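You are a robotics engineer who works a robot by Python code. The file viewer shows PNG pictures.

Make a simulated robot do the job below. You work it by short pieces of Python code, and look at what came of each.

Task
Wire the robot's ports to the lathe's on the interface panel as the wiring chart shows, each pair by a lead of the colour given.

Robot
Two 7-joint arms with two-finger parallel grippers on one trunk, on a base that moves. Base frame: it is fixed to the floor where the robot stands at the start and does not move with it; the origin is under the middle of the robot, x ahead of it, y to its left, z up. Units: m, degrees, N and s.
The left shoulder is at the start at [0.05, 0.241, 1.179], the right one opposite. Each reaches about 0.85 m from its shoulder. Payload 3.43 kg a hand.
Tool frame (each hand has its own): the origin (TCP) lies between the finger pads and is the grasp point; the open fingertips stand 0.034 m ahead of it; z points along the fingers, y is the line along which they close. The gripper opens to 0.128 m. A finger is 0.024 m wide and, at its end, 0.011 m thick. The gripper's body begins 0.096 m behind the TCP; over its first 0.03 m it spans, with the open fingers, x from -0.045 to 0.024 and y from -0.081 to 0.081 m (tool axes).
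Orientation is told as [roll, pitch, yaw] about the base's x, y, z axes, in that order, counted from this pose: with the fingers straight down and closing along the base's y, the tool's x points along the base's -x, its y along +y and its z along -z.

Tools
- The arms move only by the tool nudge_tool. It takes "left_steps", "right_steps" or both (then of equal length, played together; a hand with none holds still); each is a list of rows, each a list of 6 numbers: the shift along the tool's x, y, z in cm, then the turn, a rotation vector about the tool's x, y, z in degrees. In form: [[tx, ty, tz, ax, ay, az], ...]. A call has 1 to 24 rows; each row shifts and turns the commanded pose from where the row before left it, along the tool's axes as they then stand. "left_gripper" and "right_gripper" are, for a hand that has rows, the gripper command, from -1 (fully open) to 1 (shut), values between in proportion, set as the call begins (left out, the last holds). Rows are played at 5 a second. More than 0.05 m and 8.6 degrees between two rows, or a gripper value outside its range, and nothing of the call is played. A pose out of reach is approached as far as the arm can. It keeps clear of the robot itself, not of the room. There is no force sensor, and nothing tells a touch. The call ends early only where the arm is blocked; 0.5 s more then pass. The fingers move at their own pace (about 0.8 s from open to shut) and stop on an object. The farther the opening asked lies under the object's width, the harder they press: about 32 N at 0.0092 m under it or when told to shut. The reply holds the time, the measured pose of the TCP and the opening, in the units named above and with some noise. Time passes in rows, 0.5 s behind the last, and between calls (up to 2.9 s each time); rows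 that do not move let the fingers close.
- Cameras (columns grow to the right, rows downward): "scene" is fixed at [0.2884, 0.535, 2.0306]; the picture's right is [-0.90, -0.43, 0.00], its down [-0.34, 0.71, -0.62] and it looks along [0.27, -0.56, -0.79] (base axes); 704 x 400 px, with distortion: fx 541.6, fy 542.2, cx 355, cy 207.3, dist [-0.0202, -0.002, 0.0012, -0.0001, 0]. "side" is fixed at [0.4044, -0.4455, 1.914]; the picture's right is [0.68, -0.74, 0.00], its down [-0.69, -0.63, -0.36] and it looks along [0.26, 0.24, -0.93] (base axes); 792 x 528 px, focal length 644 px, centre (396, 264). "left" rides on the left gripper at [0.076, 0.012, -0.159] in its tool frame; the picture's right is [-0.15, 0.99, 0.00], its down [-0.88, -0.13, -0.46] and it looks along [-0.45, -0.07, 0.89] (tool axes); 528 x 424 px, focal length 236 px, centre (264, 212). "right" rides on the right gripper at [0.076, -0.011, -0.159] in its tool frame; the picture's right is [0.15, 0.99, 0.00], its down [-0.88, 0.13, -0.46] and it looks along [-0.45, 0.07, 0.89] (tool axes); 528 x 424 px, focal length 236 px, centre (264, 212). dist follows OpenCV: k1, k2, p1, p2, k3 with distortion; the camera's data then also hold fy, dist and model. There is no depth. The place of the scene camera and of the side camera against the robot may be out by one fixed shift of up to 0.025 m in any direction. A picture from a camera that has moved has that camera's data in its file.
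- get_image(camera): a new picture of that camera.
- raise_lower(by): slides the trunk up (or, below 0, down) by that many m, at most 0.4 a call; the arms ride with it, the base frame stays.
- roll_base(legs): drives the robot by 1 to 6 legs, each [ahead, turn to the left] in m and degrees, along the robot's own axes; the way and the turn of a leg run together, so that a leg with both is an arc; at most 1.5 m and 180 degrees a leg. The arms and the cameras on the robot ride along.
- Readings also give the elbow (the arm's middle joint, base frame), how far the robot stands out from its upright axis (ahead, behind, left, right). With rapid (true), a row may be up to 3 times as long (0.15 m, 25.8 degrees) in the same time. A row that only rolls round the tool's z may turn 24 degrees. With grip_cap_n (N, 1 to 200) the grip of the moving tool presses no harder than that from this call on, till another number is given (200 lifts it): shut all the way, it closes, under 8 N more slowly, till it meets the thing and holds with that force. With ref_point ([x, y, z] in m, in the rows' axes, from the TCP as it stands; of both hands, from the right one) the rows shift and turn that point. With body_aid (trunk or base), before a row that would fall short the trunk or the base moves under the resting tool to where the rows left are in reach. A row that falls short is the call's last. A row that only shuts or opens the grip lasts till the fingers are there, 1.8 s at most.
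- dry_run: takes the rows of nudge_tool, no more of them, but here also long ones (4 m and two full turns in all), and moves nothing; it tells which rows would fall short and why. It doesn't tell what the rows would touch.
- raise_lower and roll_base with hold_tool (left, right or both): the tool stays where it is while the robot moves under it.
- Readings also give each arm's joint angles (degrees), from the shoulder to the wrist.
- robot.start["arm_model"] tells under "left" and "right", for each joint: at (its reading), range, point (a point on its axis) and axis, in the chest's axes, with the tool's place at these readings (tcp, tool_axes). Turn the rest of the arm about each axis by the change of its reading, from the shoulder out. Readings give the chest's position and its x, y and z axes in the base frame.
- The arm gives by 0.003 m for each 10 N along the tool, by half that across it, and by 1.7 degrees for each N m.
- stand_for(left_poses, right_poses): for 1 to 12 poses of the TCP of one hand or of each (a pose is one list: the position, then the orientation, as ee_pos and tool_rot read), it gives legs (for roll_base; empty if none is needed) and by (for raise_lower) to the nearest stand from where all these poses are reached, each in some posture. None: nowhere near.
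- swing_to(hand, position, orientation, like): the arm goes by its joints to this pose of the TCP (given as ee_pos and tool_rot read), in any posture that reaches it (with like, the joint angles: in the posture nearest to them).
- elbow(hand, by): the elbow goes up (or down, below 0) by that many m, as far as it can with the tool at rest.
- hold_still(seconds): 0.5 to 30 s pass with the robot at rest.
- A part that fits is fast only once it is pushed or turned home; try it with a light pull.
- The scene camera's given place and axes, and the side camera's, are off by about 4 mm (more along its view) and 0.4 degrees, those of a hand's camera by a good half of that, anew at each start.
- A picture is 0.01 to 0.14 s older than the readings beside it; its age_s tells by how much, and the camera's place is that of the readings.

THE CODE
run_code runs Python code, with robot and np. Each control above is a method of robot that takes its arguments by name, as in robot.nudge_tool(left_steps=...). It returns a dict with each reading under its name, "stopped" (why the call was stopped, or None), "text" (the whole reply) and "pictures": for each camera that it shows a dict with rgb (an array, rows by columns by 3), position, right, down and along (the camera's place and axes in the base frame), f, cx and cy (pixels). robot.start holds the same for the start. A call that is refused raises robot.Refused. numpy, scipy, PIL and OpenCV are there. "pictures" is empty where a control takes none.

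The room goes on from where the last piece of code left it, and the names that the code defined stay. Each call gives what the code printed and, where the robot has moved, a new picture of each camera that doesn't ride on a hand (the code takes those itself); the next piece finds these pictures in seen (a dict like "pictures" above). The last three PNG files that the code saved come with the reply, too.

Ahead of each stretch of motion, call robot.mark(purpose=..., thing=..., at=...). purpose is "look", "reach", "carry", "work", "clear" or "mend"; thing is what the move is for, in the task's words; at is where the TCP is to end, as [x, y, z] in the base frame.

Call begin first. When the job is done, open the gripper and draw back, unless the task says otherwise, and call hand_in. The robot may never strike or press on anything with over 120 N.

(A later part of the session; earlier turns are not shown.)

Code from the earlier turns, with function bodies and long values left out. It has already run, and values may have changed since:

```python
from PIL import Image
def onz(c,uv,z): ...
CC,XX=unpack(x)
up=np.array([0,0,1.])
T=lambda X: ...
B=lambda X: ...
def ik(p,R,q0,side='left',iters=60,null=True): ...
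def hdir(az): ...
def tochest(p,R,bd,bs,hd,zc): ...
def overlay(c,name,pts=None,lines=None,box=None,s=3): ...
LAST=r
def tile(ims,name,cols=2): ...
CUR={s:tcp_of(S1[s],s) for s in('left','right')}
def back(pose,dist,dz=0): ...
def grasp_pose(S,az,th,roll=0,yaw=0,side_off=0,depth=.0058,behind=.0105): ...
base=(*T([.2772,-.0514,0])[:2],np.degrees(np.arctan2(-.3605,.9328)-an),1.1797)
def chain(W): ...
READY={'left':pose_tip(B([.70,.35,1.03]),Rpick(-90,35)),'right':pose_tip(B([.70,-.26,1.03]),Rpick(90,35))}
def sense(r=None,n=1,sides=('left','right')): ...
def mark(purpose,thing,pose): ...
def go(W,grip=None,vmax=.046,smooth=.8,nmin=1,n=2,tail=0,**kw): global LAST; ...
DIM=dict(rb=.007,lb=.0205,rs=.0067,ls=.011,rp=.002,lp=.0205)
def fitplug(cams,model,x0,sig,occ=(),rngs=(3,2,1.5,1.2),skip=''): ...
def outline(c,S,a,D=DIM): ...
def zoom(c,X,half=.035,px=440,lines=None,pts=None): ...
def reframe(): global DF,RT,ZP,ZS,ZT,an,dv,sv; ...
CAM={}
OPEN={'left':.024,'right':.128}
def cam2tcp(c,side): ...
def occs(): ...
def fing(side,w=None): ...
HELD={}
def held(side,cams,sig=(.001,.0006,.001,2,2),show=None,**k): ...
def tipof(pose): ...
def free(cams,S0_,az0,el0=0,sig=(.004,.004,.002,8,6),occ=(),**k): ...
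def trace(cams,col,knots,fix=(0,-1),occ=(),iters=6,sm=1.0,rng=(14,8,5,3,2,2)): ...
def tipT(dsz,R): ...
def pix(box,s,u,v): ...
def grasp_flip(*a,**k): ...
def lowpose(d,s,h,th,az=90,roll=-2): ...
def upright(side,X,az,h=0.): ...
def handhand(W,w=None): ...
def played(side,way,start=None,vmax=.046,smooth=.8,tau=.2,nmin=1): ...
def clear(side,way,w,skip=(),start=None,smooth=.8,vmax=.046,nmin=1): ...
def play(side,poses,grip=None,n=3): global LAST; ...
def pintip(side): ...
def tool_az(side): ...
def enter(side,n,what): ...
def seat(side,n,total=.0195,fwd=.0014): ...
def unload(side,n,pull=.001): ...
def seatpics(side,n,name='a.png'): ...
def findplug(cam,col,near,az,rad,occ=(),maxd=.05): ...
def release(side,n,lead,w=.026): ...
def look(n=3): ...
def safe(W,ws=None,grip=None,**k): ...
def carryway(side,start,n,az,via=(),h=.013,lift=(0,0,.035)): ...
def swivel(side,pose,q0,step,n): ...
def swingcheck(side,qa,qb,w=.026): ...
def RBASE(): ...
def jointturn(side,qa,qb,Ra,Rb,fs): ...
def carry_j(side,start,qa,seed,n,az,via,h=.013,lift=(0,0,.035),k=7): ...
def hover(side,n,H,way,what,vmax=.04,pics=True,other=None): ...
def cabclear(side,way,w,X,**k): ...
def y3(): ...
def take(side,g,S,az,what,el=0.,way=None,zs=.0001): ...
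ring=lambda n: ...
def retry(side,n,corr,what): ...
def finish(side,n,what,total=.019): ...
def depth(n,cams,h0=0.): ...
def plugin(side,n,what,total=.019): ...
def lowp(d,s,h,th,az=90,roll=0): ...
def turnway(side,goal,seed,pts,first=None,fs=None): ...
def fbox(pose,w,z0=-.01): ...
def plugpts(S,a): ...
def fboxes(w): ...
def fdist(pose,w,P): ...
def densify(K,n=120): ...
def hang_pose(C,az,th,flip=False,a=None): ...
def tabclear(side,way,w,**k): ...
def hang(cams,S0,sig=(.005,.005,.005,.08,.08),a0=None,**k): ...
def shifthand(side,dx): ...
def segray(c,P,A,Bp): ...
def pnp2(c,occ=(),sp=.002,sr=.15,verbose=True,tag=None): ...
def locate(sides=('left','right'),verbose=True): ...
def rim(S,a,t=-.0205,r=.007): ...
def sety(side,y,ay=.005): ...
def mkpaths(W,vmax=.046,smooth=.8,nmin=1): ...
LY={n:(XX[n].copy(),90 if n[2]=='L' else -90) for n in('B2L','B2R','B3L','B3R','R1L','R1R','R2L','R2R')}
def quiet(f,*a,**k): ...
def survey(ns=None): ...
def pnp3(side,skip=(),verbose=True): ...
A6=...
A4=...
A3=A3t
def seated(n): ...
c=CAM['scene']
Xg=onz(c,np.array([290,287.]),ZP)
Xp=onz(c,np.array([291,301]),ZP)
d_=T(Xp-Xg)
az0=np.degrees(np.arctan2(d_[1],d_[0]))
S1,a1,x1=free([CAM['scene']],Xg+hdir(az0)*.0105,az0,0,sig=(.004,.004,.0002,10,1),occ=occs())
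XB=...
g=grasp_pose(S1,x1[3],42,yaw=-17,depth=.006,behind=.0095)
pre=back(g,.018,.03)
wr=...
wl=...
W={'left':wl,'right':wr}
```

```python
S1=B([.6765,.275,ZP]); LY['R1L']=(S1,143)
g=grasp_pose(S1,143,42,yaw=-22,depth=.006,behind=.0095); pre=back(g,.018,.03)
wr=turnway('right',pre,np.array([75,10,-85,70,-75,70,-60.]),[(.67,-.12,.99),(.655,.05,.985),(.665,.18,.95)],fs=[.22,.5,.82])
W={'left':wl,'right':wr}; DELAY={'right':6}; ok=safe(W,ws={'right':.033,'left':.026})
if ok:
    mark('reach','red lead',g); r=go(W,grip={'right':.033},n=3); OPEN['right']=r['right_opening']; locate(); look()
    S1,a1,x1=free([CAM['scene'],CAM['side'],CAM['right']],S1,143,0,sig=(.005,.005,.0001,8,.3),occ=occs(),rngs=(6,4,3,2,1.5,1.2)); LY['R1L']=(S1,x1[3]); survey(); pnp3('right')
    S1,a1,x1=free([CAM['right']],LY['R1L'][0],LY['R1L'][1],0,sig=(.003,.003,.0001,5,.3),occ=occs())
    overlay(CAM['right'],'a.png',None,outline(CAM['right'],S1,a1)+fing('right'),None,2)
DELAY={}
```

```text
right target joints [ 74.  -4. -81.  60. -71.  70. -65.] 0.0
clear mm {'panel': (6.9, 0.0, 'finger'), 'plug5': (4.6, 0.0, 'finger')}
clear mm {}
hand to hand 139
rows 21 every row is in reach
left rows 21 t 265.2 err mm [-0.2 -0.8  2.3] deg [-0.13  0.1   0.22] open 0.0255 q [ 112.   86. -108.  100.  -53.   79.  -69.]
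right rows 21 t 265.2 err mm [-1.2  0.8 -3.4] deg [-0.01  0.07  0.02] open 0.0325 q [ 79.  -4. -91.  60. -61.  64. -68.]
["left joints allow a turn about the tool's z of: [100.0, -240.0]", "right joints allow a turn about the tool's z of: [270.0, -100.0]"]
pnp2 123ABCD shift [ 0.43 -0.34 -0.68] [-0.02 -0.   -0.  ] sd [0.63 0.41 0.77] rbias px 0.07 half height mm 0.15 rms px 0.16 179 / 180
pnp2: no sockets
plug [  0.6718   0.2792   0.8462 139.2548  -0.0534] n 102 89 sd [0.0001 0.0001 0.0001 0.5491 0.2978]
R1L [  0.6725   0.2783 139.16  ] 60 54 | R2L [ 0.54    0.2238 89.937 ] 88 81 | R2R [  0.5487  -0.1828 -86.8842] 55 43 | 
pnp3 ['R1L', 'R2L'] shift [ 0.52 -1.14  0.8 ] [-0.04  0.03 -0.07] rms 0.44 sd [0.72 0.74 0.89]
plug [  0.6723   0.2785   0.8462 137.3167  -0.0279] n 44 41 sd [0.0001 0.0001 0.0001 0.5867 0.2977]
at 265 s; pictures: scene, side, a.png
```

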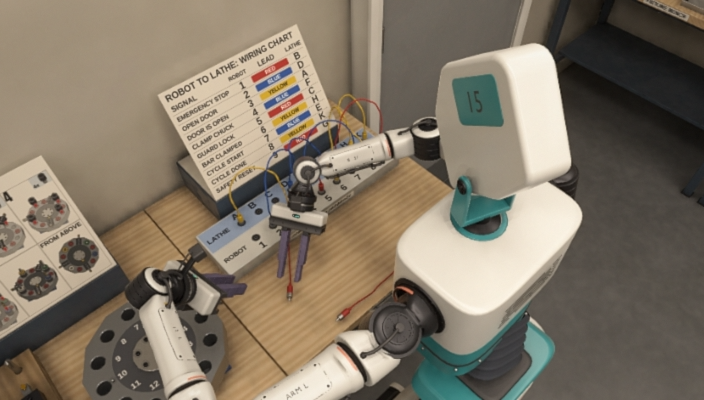

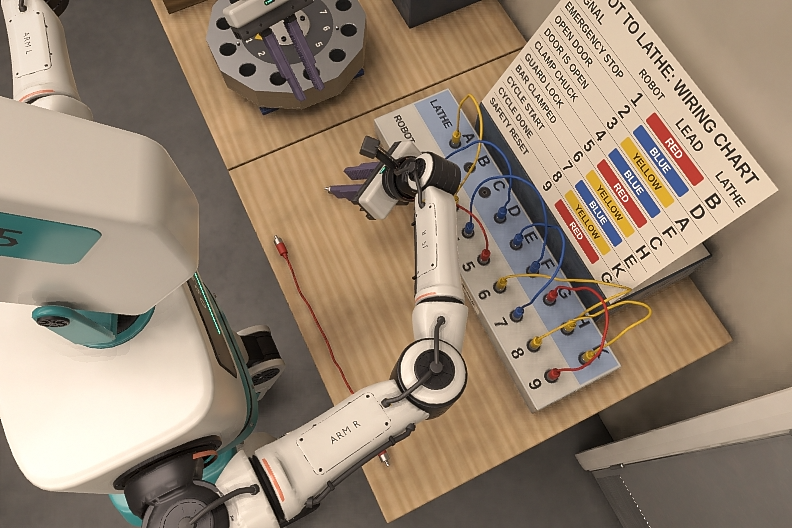

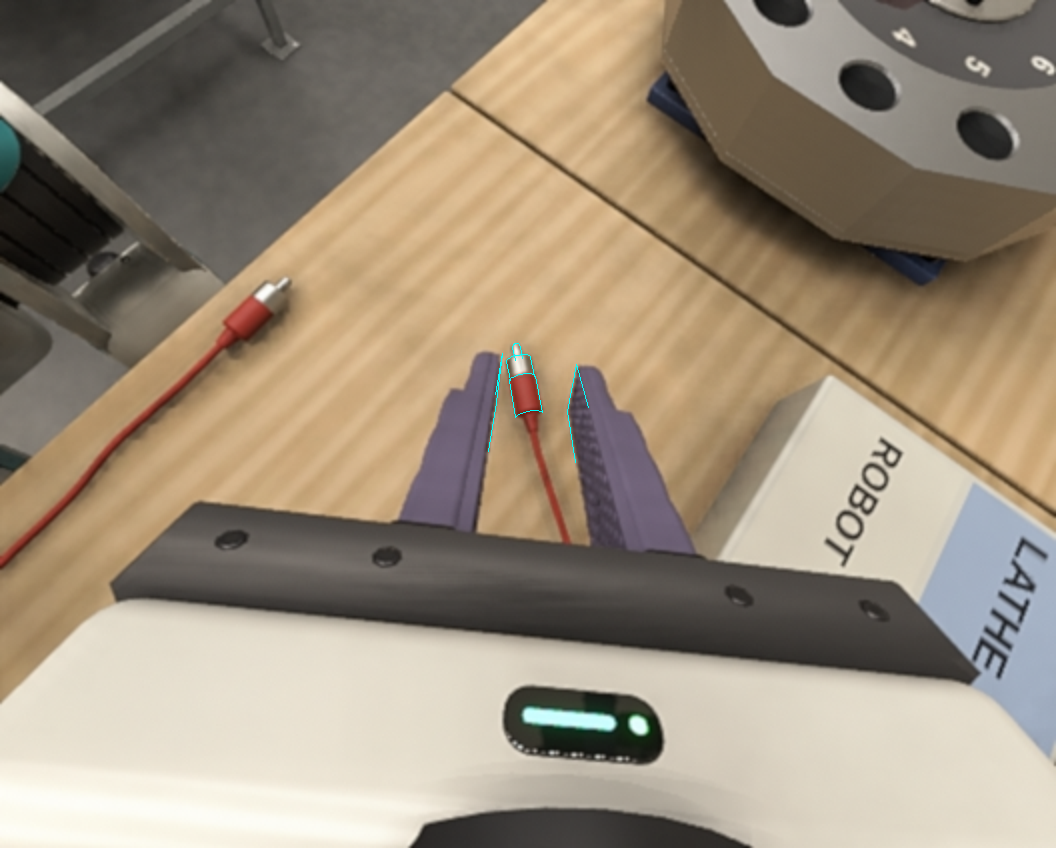

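```python
g=grasp_pose(S1,138,42,yaw=-17,depth=.0062,behind=.009); o=clear('right',[g],OPEN['right'],vmax=.014,smooth=.1)
if take('right',g,S1,138,'red lead'):
    LY.pop('R1L'); qa=np.array(LAST['right_joint angles']); best_=None; H0=HELD['right']; keep=CUR['right']; CUR['right']=cam2tcp(CAM['right'],'right')
    def heldscan(side):
        S_,a_=HELD[side]; p,R=CUR[side]; out=[]
        for t in(-.002,0,.002,.004):
            md=lambda x:(p+R@(S_+a_*x[0]+np.array([0,x[1],0])),R@a_); x,o=fitplug([CAM[side]],md,[t,0],[.002,.0004],occs()); out.append((o['inl'],x))
        print([(i,np.round(x*1e3,1).tolist()) for i,x in out]); x=max(out,key=lambda o:o[0])[1]; HELD[side]=(S_+a_*x[0],a_)
    heldscan('right'); p,R=CUR['right']; zoom(CAM['right'],p+R@HELD['right'][0],.04,660,lines=outline(CAM['right'],p+R@HELD['right'][0],R@HELD['right'][1])).save('c.png'); CUR['right']=keep; sety('right',.0002,.004)
    H=upright('right',XX['C'],24,.015); qb,e,m=ik(*tochest(*H,*base),np.array([100,0,-115,80,-128,50,-100.]),'right',null=False); print(np.round(qb),e)
    pts=[T(tipof(CUR['right']))+[.004,-.006,.035],(.70,.21,.935),(.73,.135,.975),(.768,.092,.98),(.806,.10,.972),(.845,.116,.962),(.882,.129,.949)]; fs=[.03,.28,.58,.88,.99,1,1]
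    w=[tipT(p,R) for p,R in zip(pts,jointturn('right',qa,qb,CUR['right'][1],H[1],fs))]+[H]
    ok=safe({'right':w},vmax=.035); cabclear('right',w,.0136,A3); cabclear('right',w,.0136,A4)
    Hs=upright('right',XX['C'],24,-.0095)
    for n in('3','4','D'): print(n,[round(fdist(Hs,w_,seated(n))*1e3,1) for w_ in(.0136,.022)])
```

```text
clear mm {'table': (0.5, 9.0, 'finger')}
right rows 5 t 266.4 err mm [-0.1  1.1 -0.6] deg [ 0.17  0.11 -0.1 ] open 0.0325 q [ 75.  -6. -93.  58. -63.  61. -69.]
["right joints allow a turn about the tool's z of: [270.0, -100.0]"]
vis err [-0.1  1.1 -0.6] [ 0.17  0.11 -0.1 ] 0
plug [  0.6729   0.2788   0.8461 140.1422  -0.0354] n 42 35 sd [0.0001 0.0001 0.0001 0.5036 0.2991]
plug in tool [-0.001  -0.002   0.0351] depth mm 6.2
t 267.4 open 0.0137 None
held: change [ 0.86 -0.46  0.06 -0.34 -0.16] sd [0.21 0.14 0.39 0.63 0.35] n 32 30 S [-0.     -0.0005  0.0362] pitch 42.4 ay -0.003
[(30, [0.0, -0.0]), (30, [0.0, -0.0]), (30, [0.0, -0.0]), (15, [3.8, 0.0])]
[  99.    7. -116.   87. -132.   47.  -97.] 5.541549693152851e-16
clear mm {'table': (0.5, 0.0, 'finger'), 'panel': (15.0, 24.0, 'pin'), 'plug3': (12.7, 18.8, 'finger')}
hand to hand 130
rows 20 every row is in reach
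cable clear [ 54  61  68  77  90 101 110 122 115 109 104  98  93  88  80  64  37   3   0  -3]
cable clear [ 92  84  86  96 108 114 121 129 126 113 100  89  79  70  58  39  11  -1  -7  -6]
3 [np.float64(3.7), np.float64(3.0)]
4 [np.float64(18.6), np.float64(18.5)]
D [np.float64(25.7), np.float64(21.9)]
at 268 s; pictures: scene, side, a.png, c.png
```

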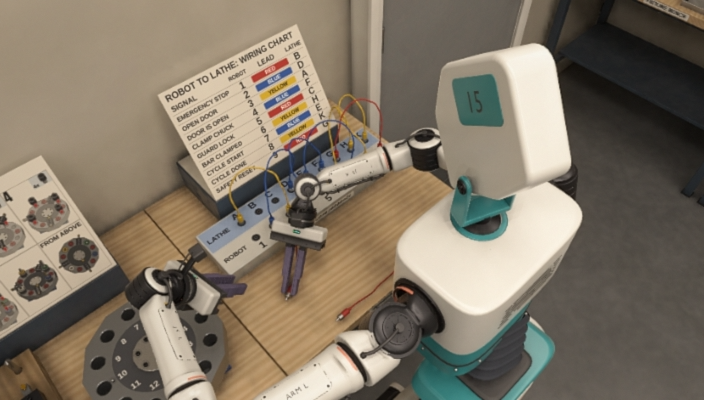

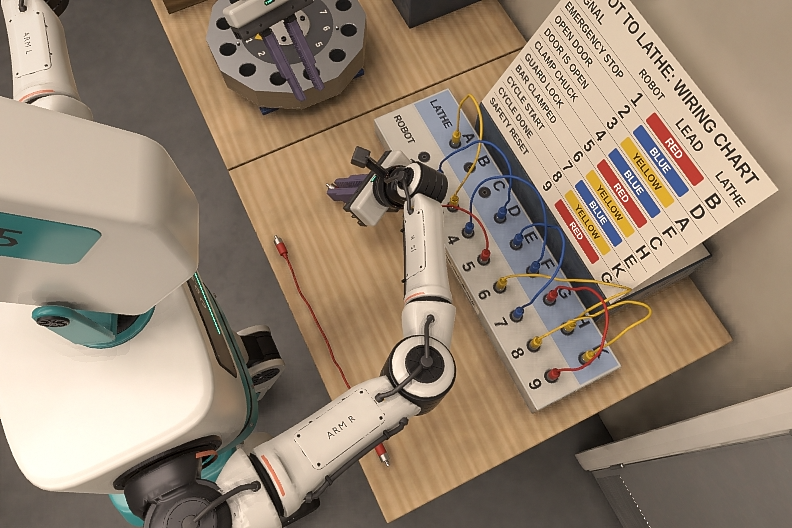

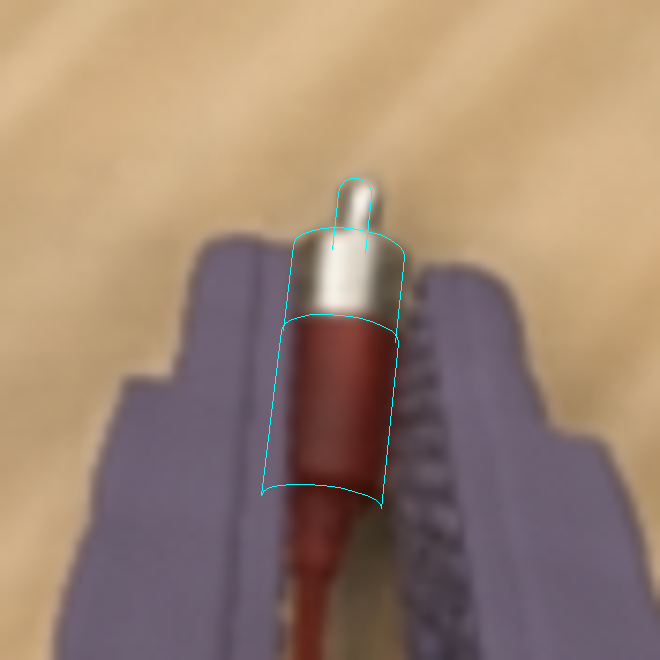

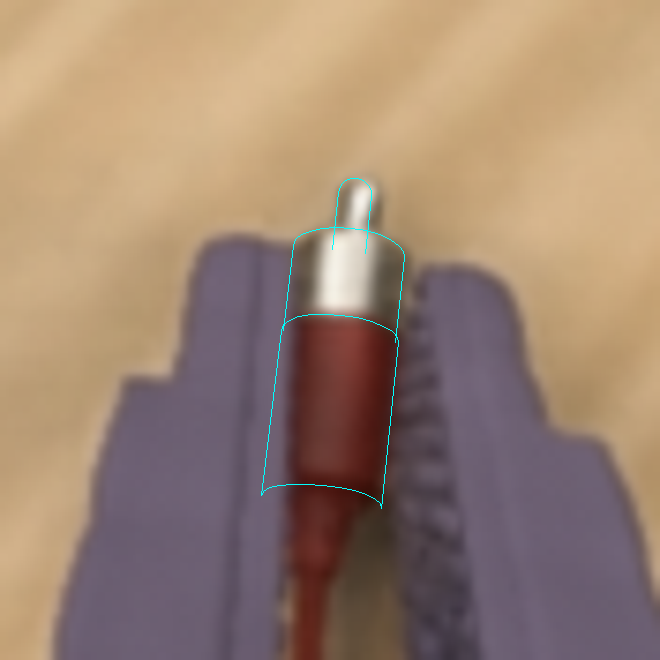

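```python
H=upright('right',XX['C'],26,.015); qb,e,m=ik(*tochest(*H,*base),qb,'right',null=False)
w=[tipT(p,R) for p,R in zip(pts,jointturn('right',qa,qb,CUR['right'][1],H[1],fs))]+[H]
Hs=upright('right',XX['C'],26,-.0095); print([round(fdist(Hs,w_,seated('3'))*1e3,1) for w_ in(.0136,.022)])
print(hover('right','C',H,w,'red lead',vmax=.035))
```

```text
[np.float64(4.3), np.float64(2.5)]
clear mm {'table': (0.5, 0.0, 'finger'), 'panel': (15.0, 24.0, 'pin'), 'plug3': (12.3, 18.8, 'finger')}
hand to hand 130
rows 20 every row is in reach
right rows 20 t 272.2 err mm [-0.1  1.6 -0.1] deg [-0.24  0.07  0.29] open 0.0137 q [ 103.    6. -120.   88. -130.   42.  -96.]
["right joints allow a turn about the tool's z of: [320.0, -110.0]"]
pnp2 1234ABCD shift [ 0.66 -0.05 -0.57] [-0.04  0.03 -0.05] sd [0.63 0.39 0.73] rbias px 0.06 half height mm 0.17 rms px 0.15 192 / 193
pnp2 12345ABCDEF shift [-0.52 -0.58  0.09] [ 0.03 -0.06 -0.01] sd [0.11 0.13 0.18] rbias px -0.01 half height mm -0.15 rms px 0.16 206 / 210
vis err [-3.  -1.5  0.5]
held: change [0.34 0.17 1.78 1.68 0.8 ] sd [0.15 0.15 0.27 0.94 0.46] n 67 54 S [-0.0008  0.0004  0.0375] pitch 40.7 ay 0.018
tip [-2.59 -0.59 15.15] axis [-0.034 -0.003 -0.999]
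True
at 273 s; pictures: scene, side, a.png, b.png
```

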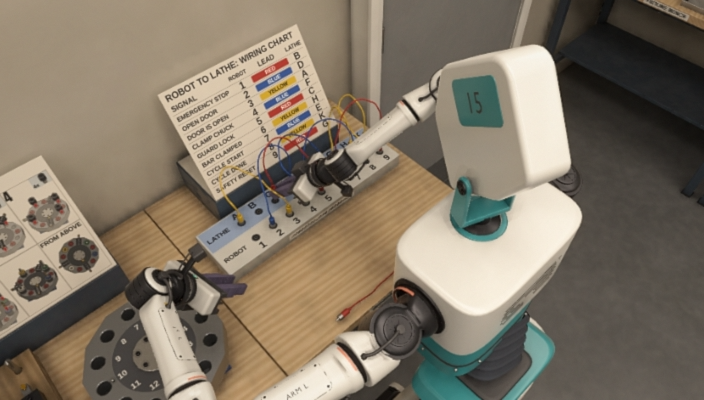

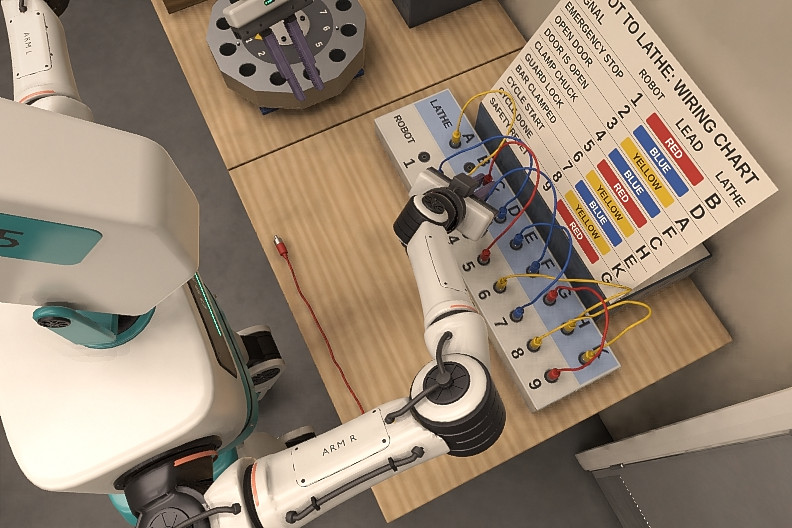

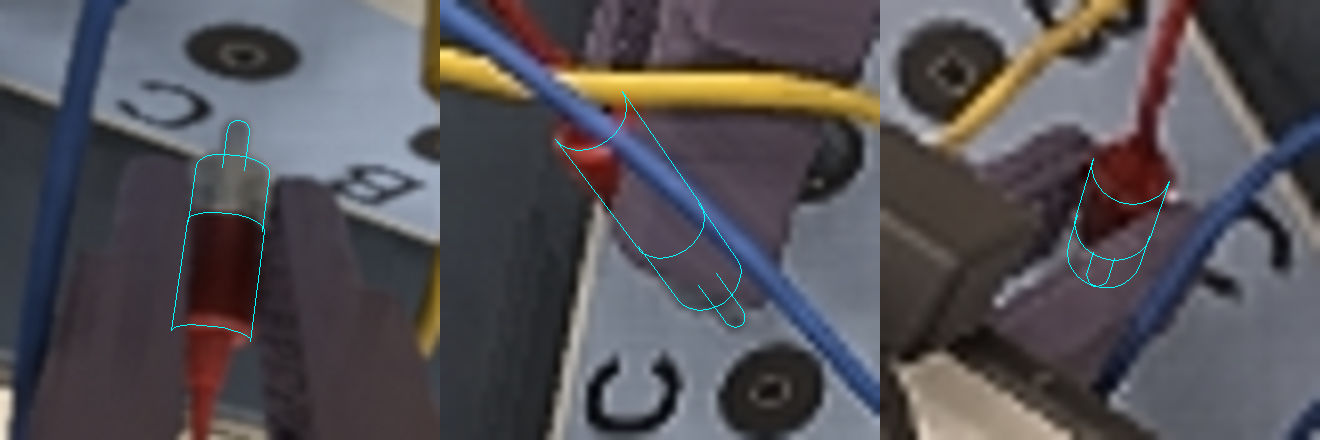

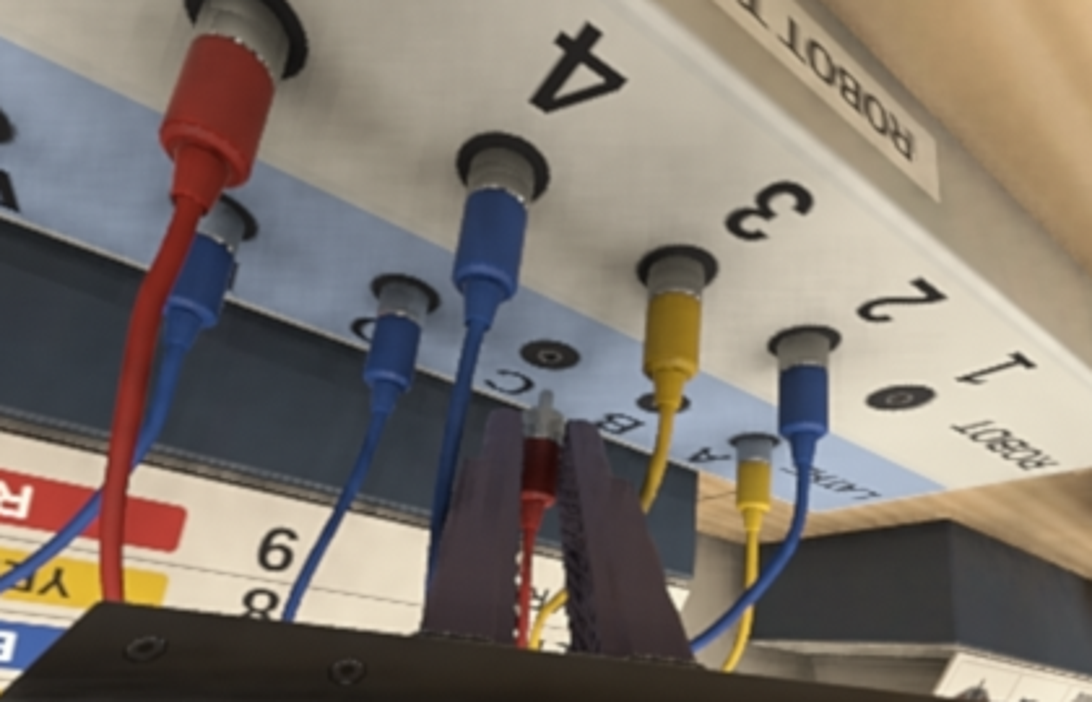

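```python
sense(None,8); locate(verbose=False); look(10); S_,a_=HELD['right']; Cc=S_-a_*.0105
a0=np.array([np.cos(np.radians(42.2)),.004,np.sin(np.radians(42.2))]); a0/=np.linalg.norm(a0); Hk=(Cc+a0*.0105,a0)
for cams,ps in((['right','side'],.8),(['right','left'],.8),(['right','left','side'],2.5),(['right','left','side'],.8)):
    HELD['right']=Hk; S3,a3=held('right',[CAM[k] for k in cams],sig=(.001,.0004,.001,ps,.6)); print(cams,'tip',np.round(T(S3+a3*DIM['lp']-XX['C'])*1e3,2),'axis',np.round(T(a3),3))
cs={k:dict(CAM[k]) for k in('side','left','right')}
for c in cs.values(): c['rgb']=np.clip((c['rgb'].astype(float)/255)**.7*275,0,255).astype(np.uint8)
tile([zoom(cs[k],S3,.028,440,lines=outline(CAM[k],S3,a3)+[rim(S3,a3)]) for k in cs]+[zoom(cs[k],S3,.028,440) for k in cs],'a.png',3)
```

```text
held: change [ 0.14 -0.39  0.23  0.34 -0.29] sd [0.26 0.14 0.56 0.69 0.37] n 48 45 S [-0.001  -0.0002  0.0379] pitch 41.9 ay -0.001
['right', 'side'] tip [-1.39 -1.09 15.  ] axis [-0.007 -0.012 -1.   ]
held: change [0.04 0.25 0.04 0.37 0.34] sd [0.16 0.22 0.33 0.66 0.47] n 50 39 S [-0.0009  0.0006  0.0377] pitch 41.8 ay 0.01
['right', 'left'] tip [-2.02 -0.3  15.09] axis [-0.012 -0.002 -1.   ]
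held: change [0.06 0.06 0.11 1.02 0.54] sd [0.17 0.16 0.3  1.   0.42] n 66 54 S [-0.0008  0.0004  0.0377] pitch 41.2 ay 0.013
['right', 'left', 'side'] tip [-2.23 -0.5  15.08] axis [-0.024 -0.004 -1.   ]
held: change [ 0.12 -0.03  0.23  0.52  0.49] sd [0.17 0.18 0.28 0.66 0.53] n 67 53 S [-0.0009  0.0004  0.0379] pitch 41.7 ay 0.013
['right', 'left', 'side'] tip [-1.83 -0.43 15.01] axis [-0.016 -0.001 -1.   ]
at 273 s; pictures: a.png
```

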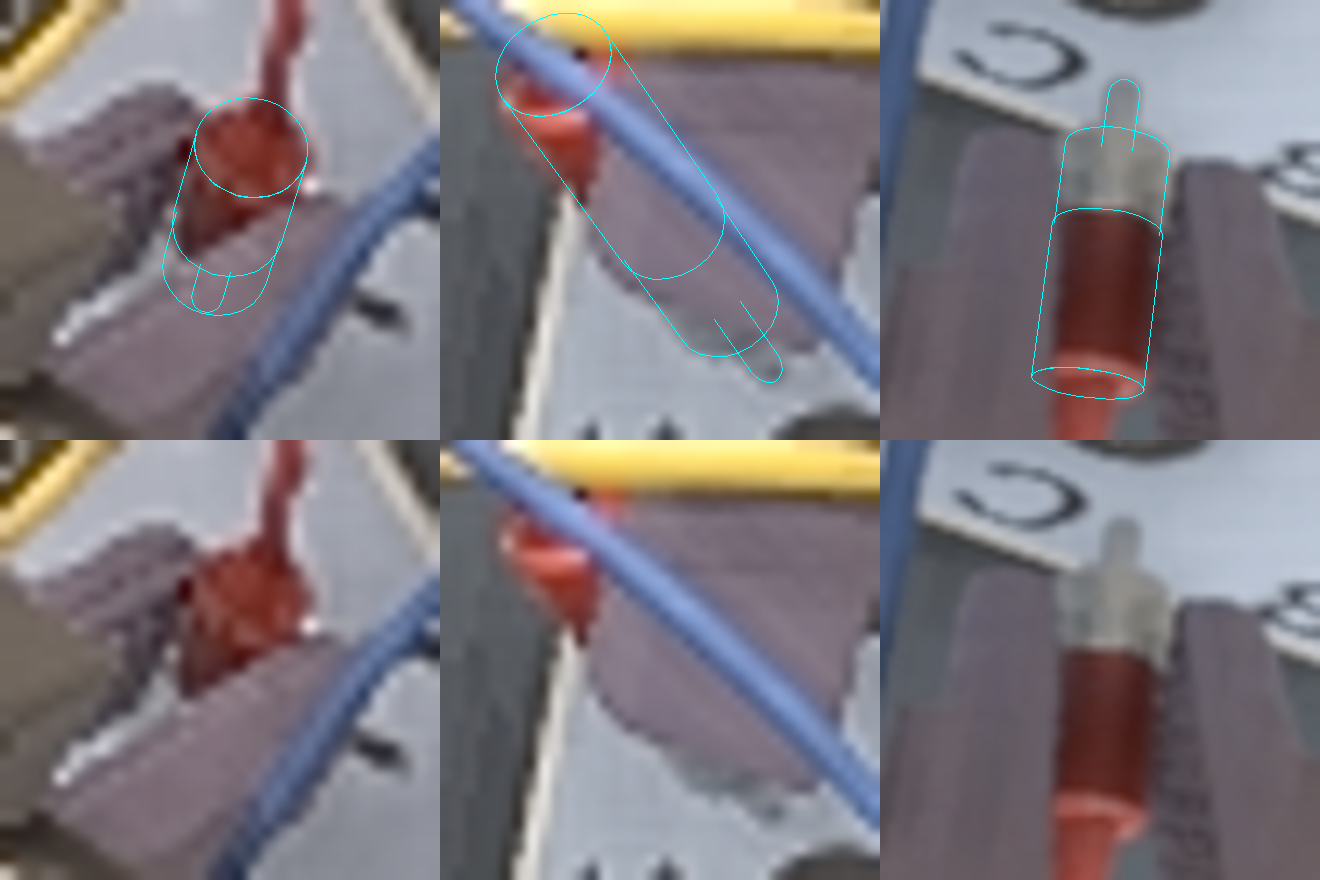

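```python
sety('right',.0002,.004)
print(plugin('right','C','red lead'))
for n in('A','2','3','4','5','D'): depth(n,['right'])
```

```text
lag mm [ 0.2 -0.2  1.9] deg [ 0.16 -0.11 -0.2 ] tip by hand pose [ 0.33 -0.13 -2.01]
held: change [ 0.02 -0.25  0.16 -0.03 -0.3 ] sd [0.22 0.13 0.21 1.06 0.54] n 51 49 S [-0.001  -0.0002  0.038 ] pitch 41.7 ay -0.001
pin tip - port C [ 0.67 -0.43 -2.02] axis [ 0.005 -0.002 -1.   ]
lag mm [-1.4 -0.5  9.5] deg [ 0.26 -0.68 -0.36] tip by hand pose [ 0.44  0.19 -9.15]
held: change [-0.24  0.23  0.05 -0.12  0.28] sd [0.15 0.16 0.24 0.87 0.56] n 46 39 S [-0.0012  0.0004  0.0378] pitch 41.8 ay 0.009
pin tip - port C [ 0.37  0.58 -8.91] axis [ 0.012  0.01  -1.   ]
gap under sleeve C [('right', 0.6, 0.14, 12, 10)]
after pull: lag mm [ 0.3  0.2 -0.9] deg [ 0.16  0.04 -0.26]
held: change [ 0.01 -0.02  0.06  0.06  0.32] sd [0.14 0.19 0.2  0.82 0.58] n 44 37 S [-0.0012  0.0004  0.0378] pitch 41.7 ay 0.014
pin tip - port C [ 0.23  0.72 -8.85] axis [-0.004  0.013 -1.   ]
gap under sleeve C [('right', 0.84, 0.13, 12, 9)]
True
gap under sleeve A [('right', 1.17, 0.14, 27, 25)]
gap under sleeve 2 [('right', 0.61, 0.13, 25, 21)]
gap under sleeve 3 [('right', 0.6, 0.17, 26, 21)]
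gap under sleeve 4 [('right', 0.43, 0.15, 24, 20)]
gap under sleeve 5 [('right', 0.47, 0.17, 22, 18)]
gap under sleeve D [('right', 0.79, 0.14, 26, 20)]
at 276 s; pictures: scene, side, a.png
```

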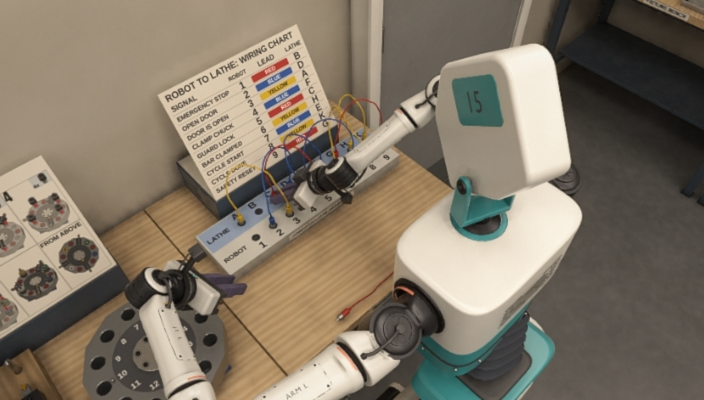

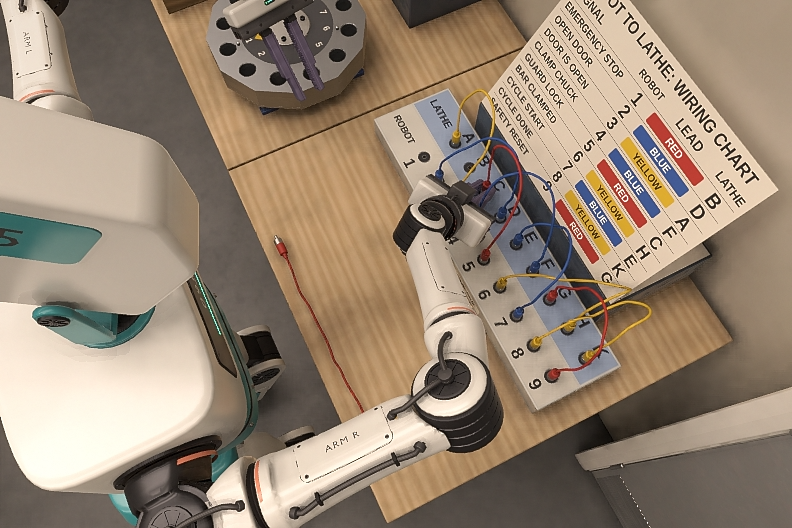

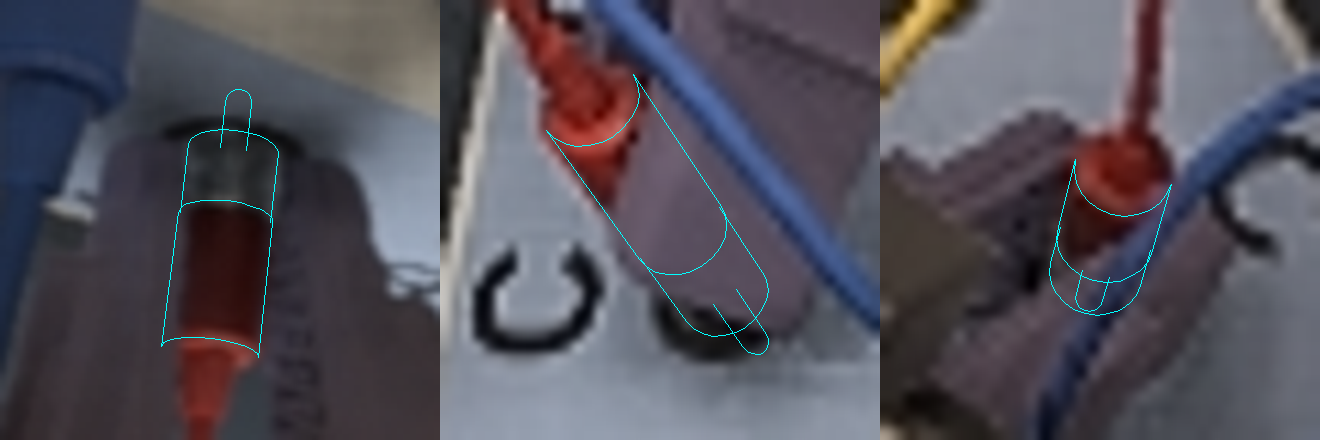

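```python
release('right','C','R1',w=.0225); depth('C',['right','left'])
S1,az1=LY['R2L']; g=grasp_pose(S1,90,45,depth=.006); pre=back(g,.018,.028)
f1=back(CUR['right'],.085,.006); f2=(back(CUR['right'],.115,0)[0]-hdir(26)*.012,CUR['right'][1])
w=[f1]+turnway('right',pre,np.array([70,10,-90,110,-120,45,10.]),[(.735,.09,.985),(.65,.11,.975),(.575,.15,.94)],first=f2,fs=[.2,.52,.85])
ok=safe({'right':w},skip=('3','C'))
Pd,RR,tt=played('right',w); print([round(min(fdist((Pd[i],RR[i].as_matrix()),.0225,seated(n)) for i in range(0,len(Pd),3))*1e3,1) for n in('3','4','5')]); chain({'right':[mid_ for mid_ in w]+[g]})
```

```text
t 277.2 open 0.0223 None
gap under sleeve C [('right', 1.03, 0.19, 25, 19), ('left', 1.77, 2.85, 6, 5)]
right target joints [  68.   20.  -92.  126. -127.   51.   20.] 0.0
clear mm {'panel': (5.7, 0.0, 'finger'), 'plug4': (13.7, 3.2, 'finger'), 'plugD': (19.8, 0.0, 'finger')}
hand to hand 219
rows 21 every row is in reach
[np.float64(2.5), np.float64(16.7), np.float64(56.0)]
every row is in reach
at 277 s; pictures: scene, side
```

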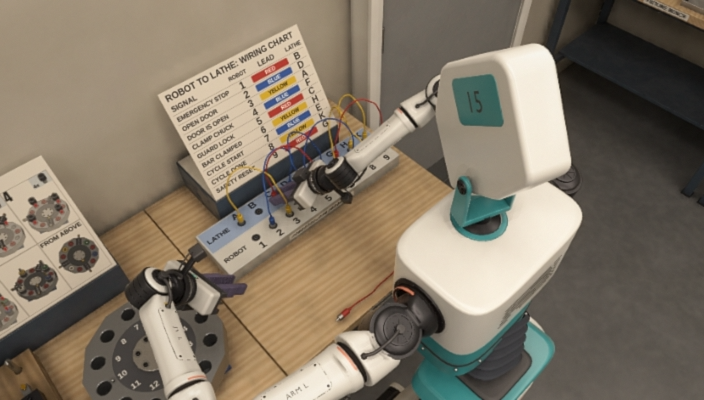

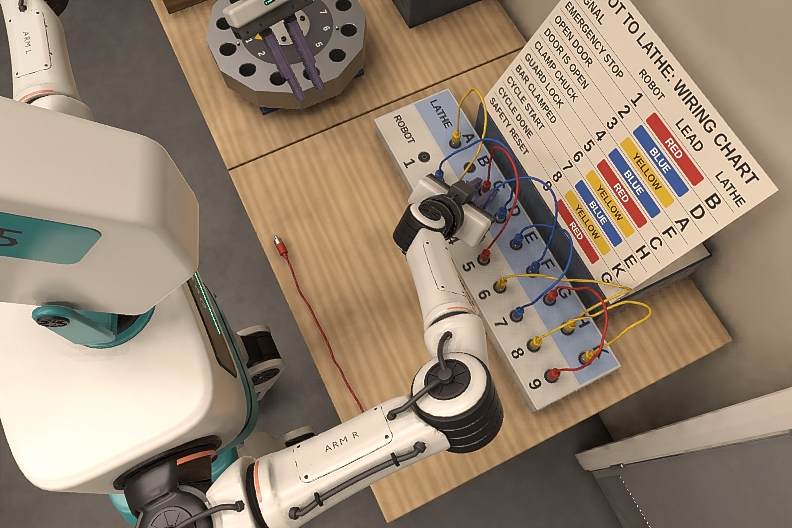

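```python
sense(None,12); locate()
for n in('C','D','E','A','3','2'): depth(n,['right'])
def gap2(n,k,parts='bsj'):
    c=CAM[k]; md=lambda x:(XX[n]+up*(DIM['ls']+x[0])+B([x[1],x[2],0]),-up)
    x,o=fitplug([c],md,[0,0,0],[.003,.0002,.0002],occs(),rngs=(2,1.5,1.2),skip=''.join(p for p in'bsjptrf' if p not in parts)); return round(x[0]*1e3,2),round(o['sd'][0]*1e3,2),o['n']
for n in('C','D','A','3','2','4'): print(n,'left cam, all edges',gap2(n,'left','bsjrf'),'right, rim',gap2(n,'right','bsr'),'right, foot',gap2(n,'right','bsf'))
c=dict(CAM['right']); c['rgb']=np.clip((c['rgb'].astype(float)/255)**.6*290,0,255).astype(np.uint8)
tile([zoom(c,XX[n]+up*.014,.025,440,lines=outline(c,XX[n]+up*DIM['ls'],-up)) for n in('C','D','A')]+[zoom(c,XX[n]+up*.014,.025,440) for n in('C','D','A')],'a.png',3)
```

```text
pnp2 1234ABC shift [0.11 0.16 0.48] [ 0.03  0.03 -0.04] sd [0.67 0.48 0.74] rbias px 0.06 half height mm 0.18 rms px 0.17 154 / 155
pnp2 12345ACDEF shift [-1.43 -1.76  0.32] [ 0.06 -0.07 -0.1 ] sd [0.09 0.13 0.16] rbias px -0.02 half height mm -0.09 rms px 0.15 179 / 182
gap under sleeve C [('right', 0.98, 0.17, 25, 20)]
gap under sleeve D [('right', 0.71, 0.18, 27, 22)]
gap under sleeve E [('right', 0.44, 0.18, 16, 8)]
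gap under sleeve A [('right', 1.17, 0.18, 27, 27)]
gap under sleeve 3 [('right', 1.16, 0.15, 23, 15)]
gap under sleeve 2 [('right', 0.53, 0.13, 27, 20)]
C left cam, all edges (np.float64(-0.15), np.float64(0.51), 11) right, rim (np.float64(0.73), np.float64(0.34), 22) right, foot (np.float64(-0.09), np.float64(0.34), 23)
D left cam, all edges (np.float64(0.06), np.float64(0.59), 2) right, rim (np.float64(-0.57), np.float64(0.56), 22) right, foot (np.float64(0.18), np.float64(0.36), 23)
A left cam, all edges (np.float64(0.22), np.float64(0.3), 35) right, rim (np.float64(1.21), np.float64(0.54), 24) right, foot (np.float64(-1.49), np.float64(0.41), 24)
3 left cam, all edges (np.float64(-1.22), np.float64(0.3), 35) right, rim (np.float64(-0.31), np.float64(0.47), 20) right, foot (np.float64(0.41), np.float64(0.34), 18)
2 left cam, all edges (np.float64(0.22), np.float64(0.32), 35) right, rim (np.float64(0.01), np.float64(0.43), 23) right, foot (np.float64(0.0), np.float64(0.37), 24)
4 left cam, all edges (np.float64(0.28), np.float64(0.24), 32) right, rim (np.float64(0.07), np.float64(0.23), 21) right, foot (np.float64(-0.0), np.float64(0.31), 21)
at 277 s; pictures: a.png
```

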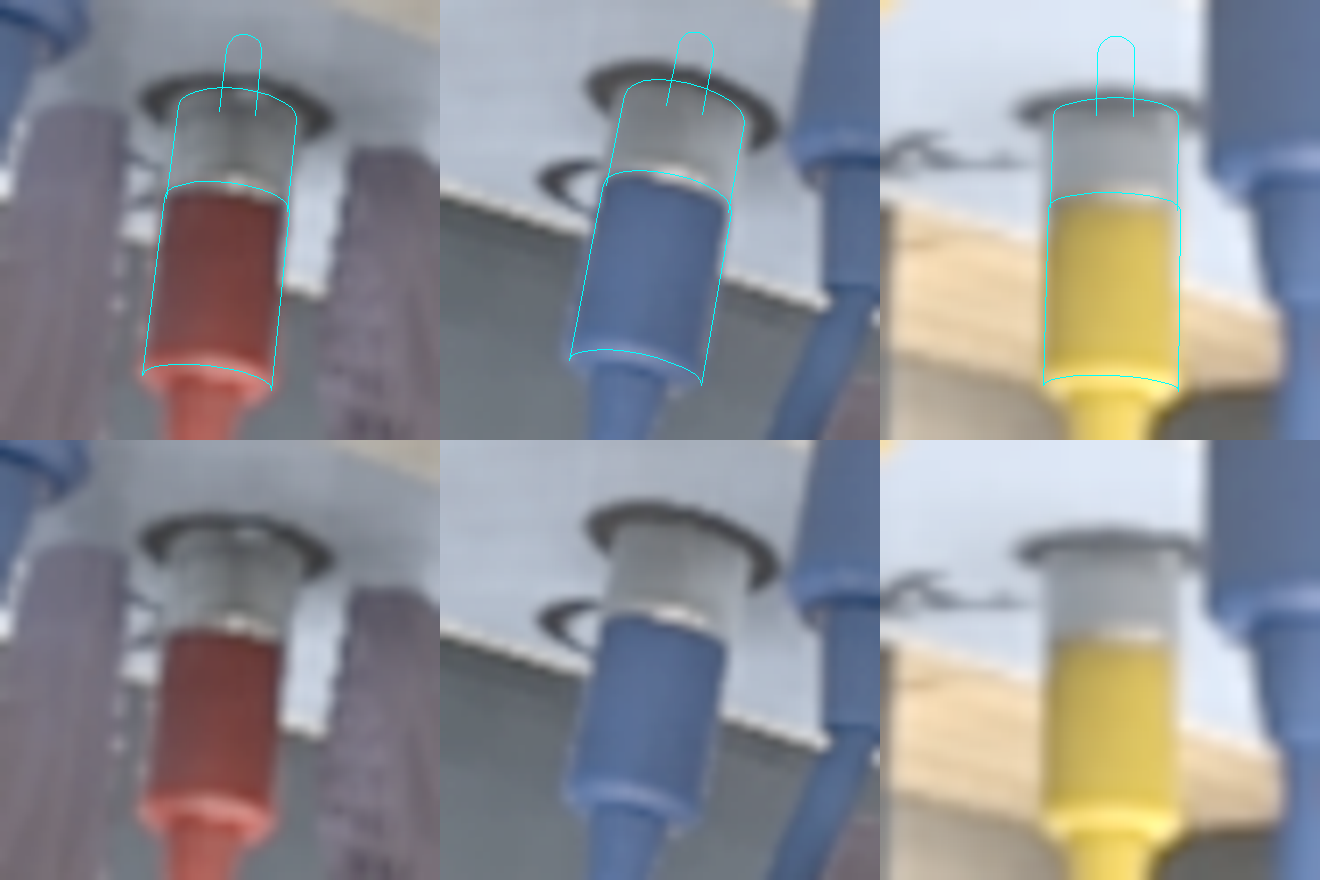

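```python
f1=back(CUR['right'],.085,.006); f2=(back(CUR['right'],.115,0)[0]-hdir(26)*.012,CUR['right'][1])
w=[f1]+turnway('right',pre,np.array([70,10,-90,110,-120,45,10.]),[(.735,.09,.985),(.65,.11,.975),(.575,.15,.94)],first=f2,fs=[.2,.52,.85])
mark('reach','red lead',g); r=go({'right':w},n=3); locate(); look(); survey()
S1,a1,x1=free([CAM['right']],LY['R2L'][0],90,0,sig=(.004,.004,.0001,5,.3),occ=occs())
overlay(CAM['right'],'a.png',None,outline(CAM['right'],S1,a1)+fing('right'),None,2)
for n in('C','3','2','A','4','D'): depth(n,['left'])
```

```text
right target joints [  68.   20.  -92.  126. -127.   51.   20.] 0.0
right rows 21 t 281.9 err mm [ 2.5  2.  -0.5] deg [ 0.03 -0.22  0.27] open 0.0227 q [  72.   20.  -95.  126. -127.   49.   23.]
["right joints allow a turn about the tool's z of: [190.0, -260.0]"]
pnp2 1234ABCD shift [0.19 0.05 0.56] [ 0.04  0.05 -0.03] sd [0.62 0.39 0.73] rbias px 0.06 half height mm 0.19 rms px 0.16 189 / 190
pnp2: no sockets
R2L [ 0.5399  0.2234 90.87  ] 75 64 | 
plug [ 0.5392  0.2255  0.8462 92.7595 -0.0083] n 43 37 sd [0.0001 0.0001 0.0001 0.5734 0.2951]
gap under sleeve C [('left', 0.41, 0.29, 27, 27)]
gap under sleeve 3 [('left', -0.11, 0.28, 27, 24)]
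gap under sleeve 2 [('left', 0.23, 0.3, 27, 26)]
gap under sleeve A [('left', 0.55, 0.31, 27, 25)]
gap under sleeve 4 [('left', 0.78, 0.26, 27, 26)]
gap under sleeve D [('left', 0.43, 0.24, 27, 27)]
at 282 s; pictures: scene, side, a.png
```

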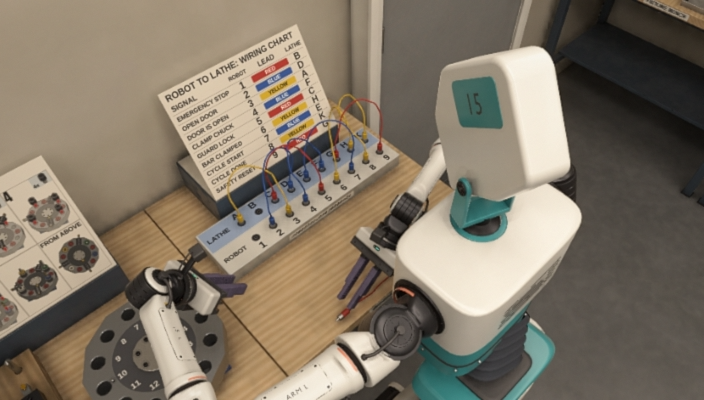

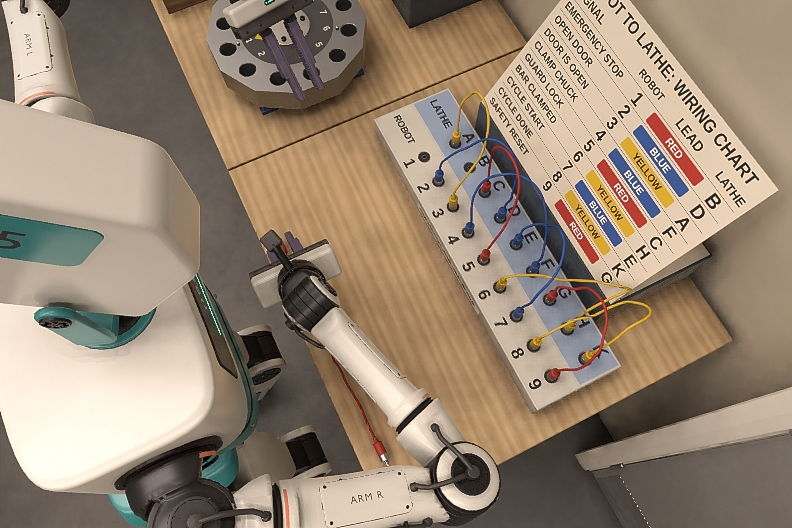

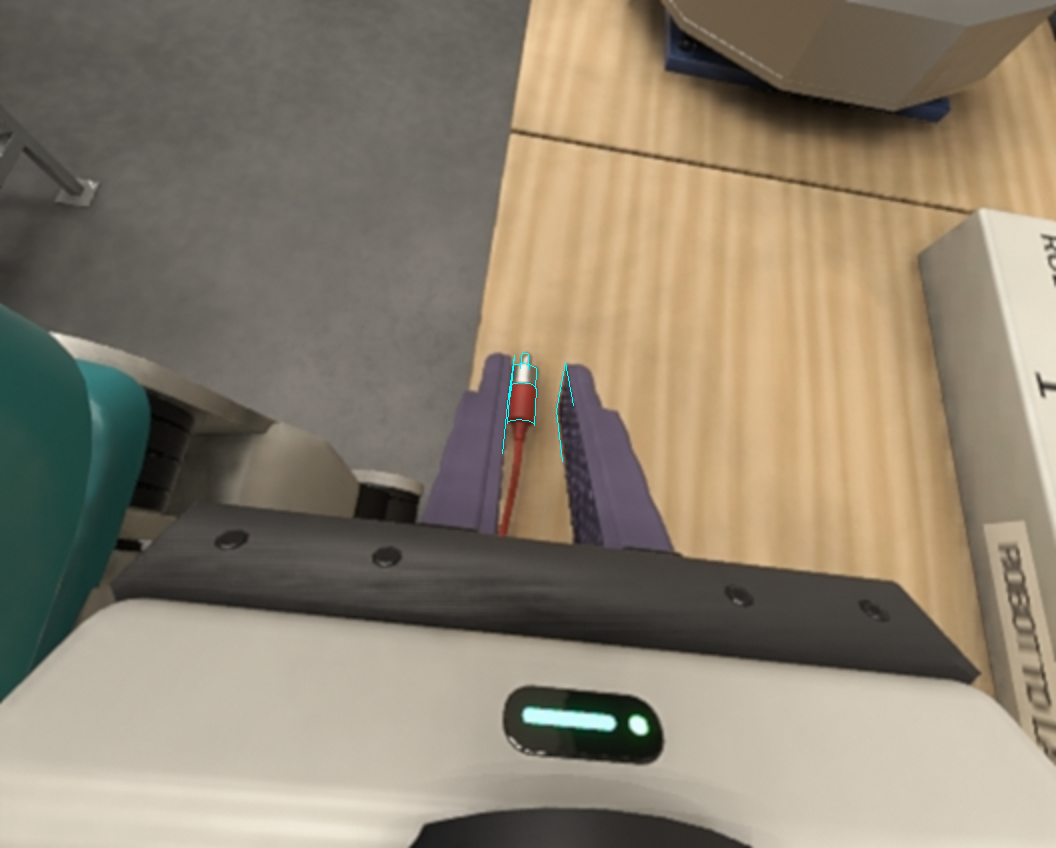

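```python
shifthand('right',up*.0013); S1,a1,x1=free([CAM['right']],S1,91.5,0,sig=(.003,.003,.0001,5,.3),occ=occs())
g=grasp_pose(S1,91.5,45,depth=.0059); o=clear('right',[g],OPEN['right'],vmax=.014,smooth=.1)
if take('right',g,S1,91.5,'red lead'):
    LY.pop('R2L'); qa=np.array(LAST['right_joint angles']); sety('right',.0002,.004); tile([Image.open('a.png')],'c.png',1)
    w=carry_j('right',CUR['right'],qa,np.array([100,-5,-115,82,-128,50,-95.]),'1',22,via=[(.61,.215,.925),(.70,.215,.96),(.785,.23,.965)],h=.015,lift=(.008,0,.035),k=7)
    A2=densify(np.array([T(XX['2'])+[0,0,.05],[.845,.196,.97],[.865,.185,1.02],[.89,.15,1.06],[.91,.11,1.03],[.91,.087,.98],T(XX['D'])+[0,0,.05]]))
    cabclear('right',w,.0136,A2); cabclear('right',w,.0136,A3)
    print(hover('right','1',w[-1],w,'red lead',vmax=.036))
```

```text
plug [ 0.5393  0.2261  0.8462 92.8404  0.0007] n 43 37 sd [0.0001 0.0001 0.0001 0.5538 0.2956]
clear mm {'table': (0.7, 9.0, 'finger')}
right rows 5 t 283.3 err mm [-0.2 -0.3 -0.6] deg [-0.34  0.09  0.01] open 0.0229 q [  68.   17.  -99.  120. -130.   45.   20.]
["right joints allow a turn about the tool's z of: [200.0, -250.0]"]
vis err [-0.2 -0.3 -0.6] [-0.34  0.09  0.01] 0
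plug [ 0.5385  0.2254  0.8461 90.3252  0.0075] n 43 41 sd [0.0001 0.0001 0.0001 0.3624 0.2941]
plug in tool [-0.0004 -0.0008  0.0368] depth mm 5.9
t 284.1 open 0.0135 None
held: change [ 0.19  0.52 -0.03  0.08  0.58] sd [0.21 0.21 0.39 0.63 0.42] n 27 23 S [-0.0002  0.0006  0.0369] pitch 44.9 ay 0.01
target joints [  99.  -13. -113.   77. -125.   57.  -92.] 0.0
cable clear [231 227 218 206 195 187 180 175 167 153 139 125 110  93  74  57  43  34  33  29]
cable clear [226 216 205 195 188 183 180 178 176 172 160 144 128 115 103  94  90  88  70  53]
clear mm {'table': (0.7, 0.0, 'finger'), 'panel': (15.0, 23.0, 'pin')}
hand to hand 96
rows 19 every row is in reach
right rows 19 t 288.6 err mm [ 1.3 -1.2 -2.6] deg [-0.15  0.1  -0.31] open 0.0135 q [ 104.  -15. -118.   78. -120.   53.  -88.]
["right joints allow a turn about the tool's z of: [300.0, -30.0]"]
pnp2 1ABCD shift [ 0.26 -0.49 -0.37] [ 0.03 -0.02 -0.01] sd [0.68 0.46 0.9 ] rbias px 0.05 half height mm 0.17 rms px 0.17 117 / 119
pnp2 1234ABCD shift [-2.79 -1.36  1.4 ] [ 0.05 -0.08  0.02] sd [0.2  0.3  0.26] rbias px 0.06 half height mm -0.26 rms px 0.18 145 / 147
vis err [-1.4 -3.6 -1.8]
held: change [0.35 0.17 0.95 1.18 0.07] sd [0.16 0.2  0.23 0.92 0.61] n 49 43 S [-0.0005  0.0003  0.0377] pitch 43.7 ay 0.005
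tip [-1.22 -3.55 12.77] axis [-0.021 -0.009 -1.   ]
True
at 289 s; pictures: scene, side, c.png, a.png, b.png
```

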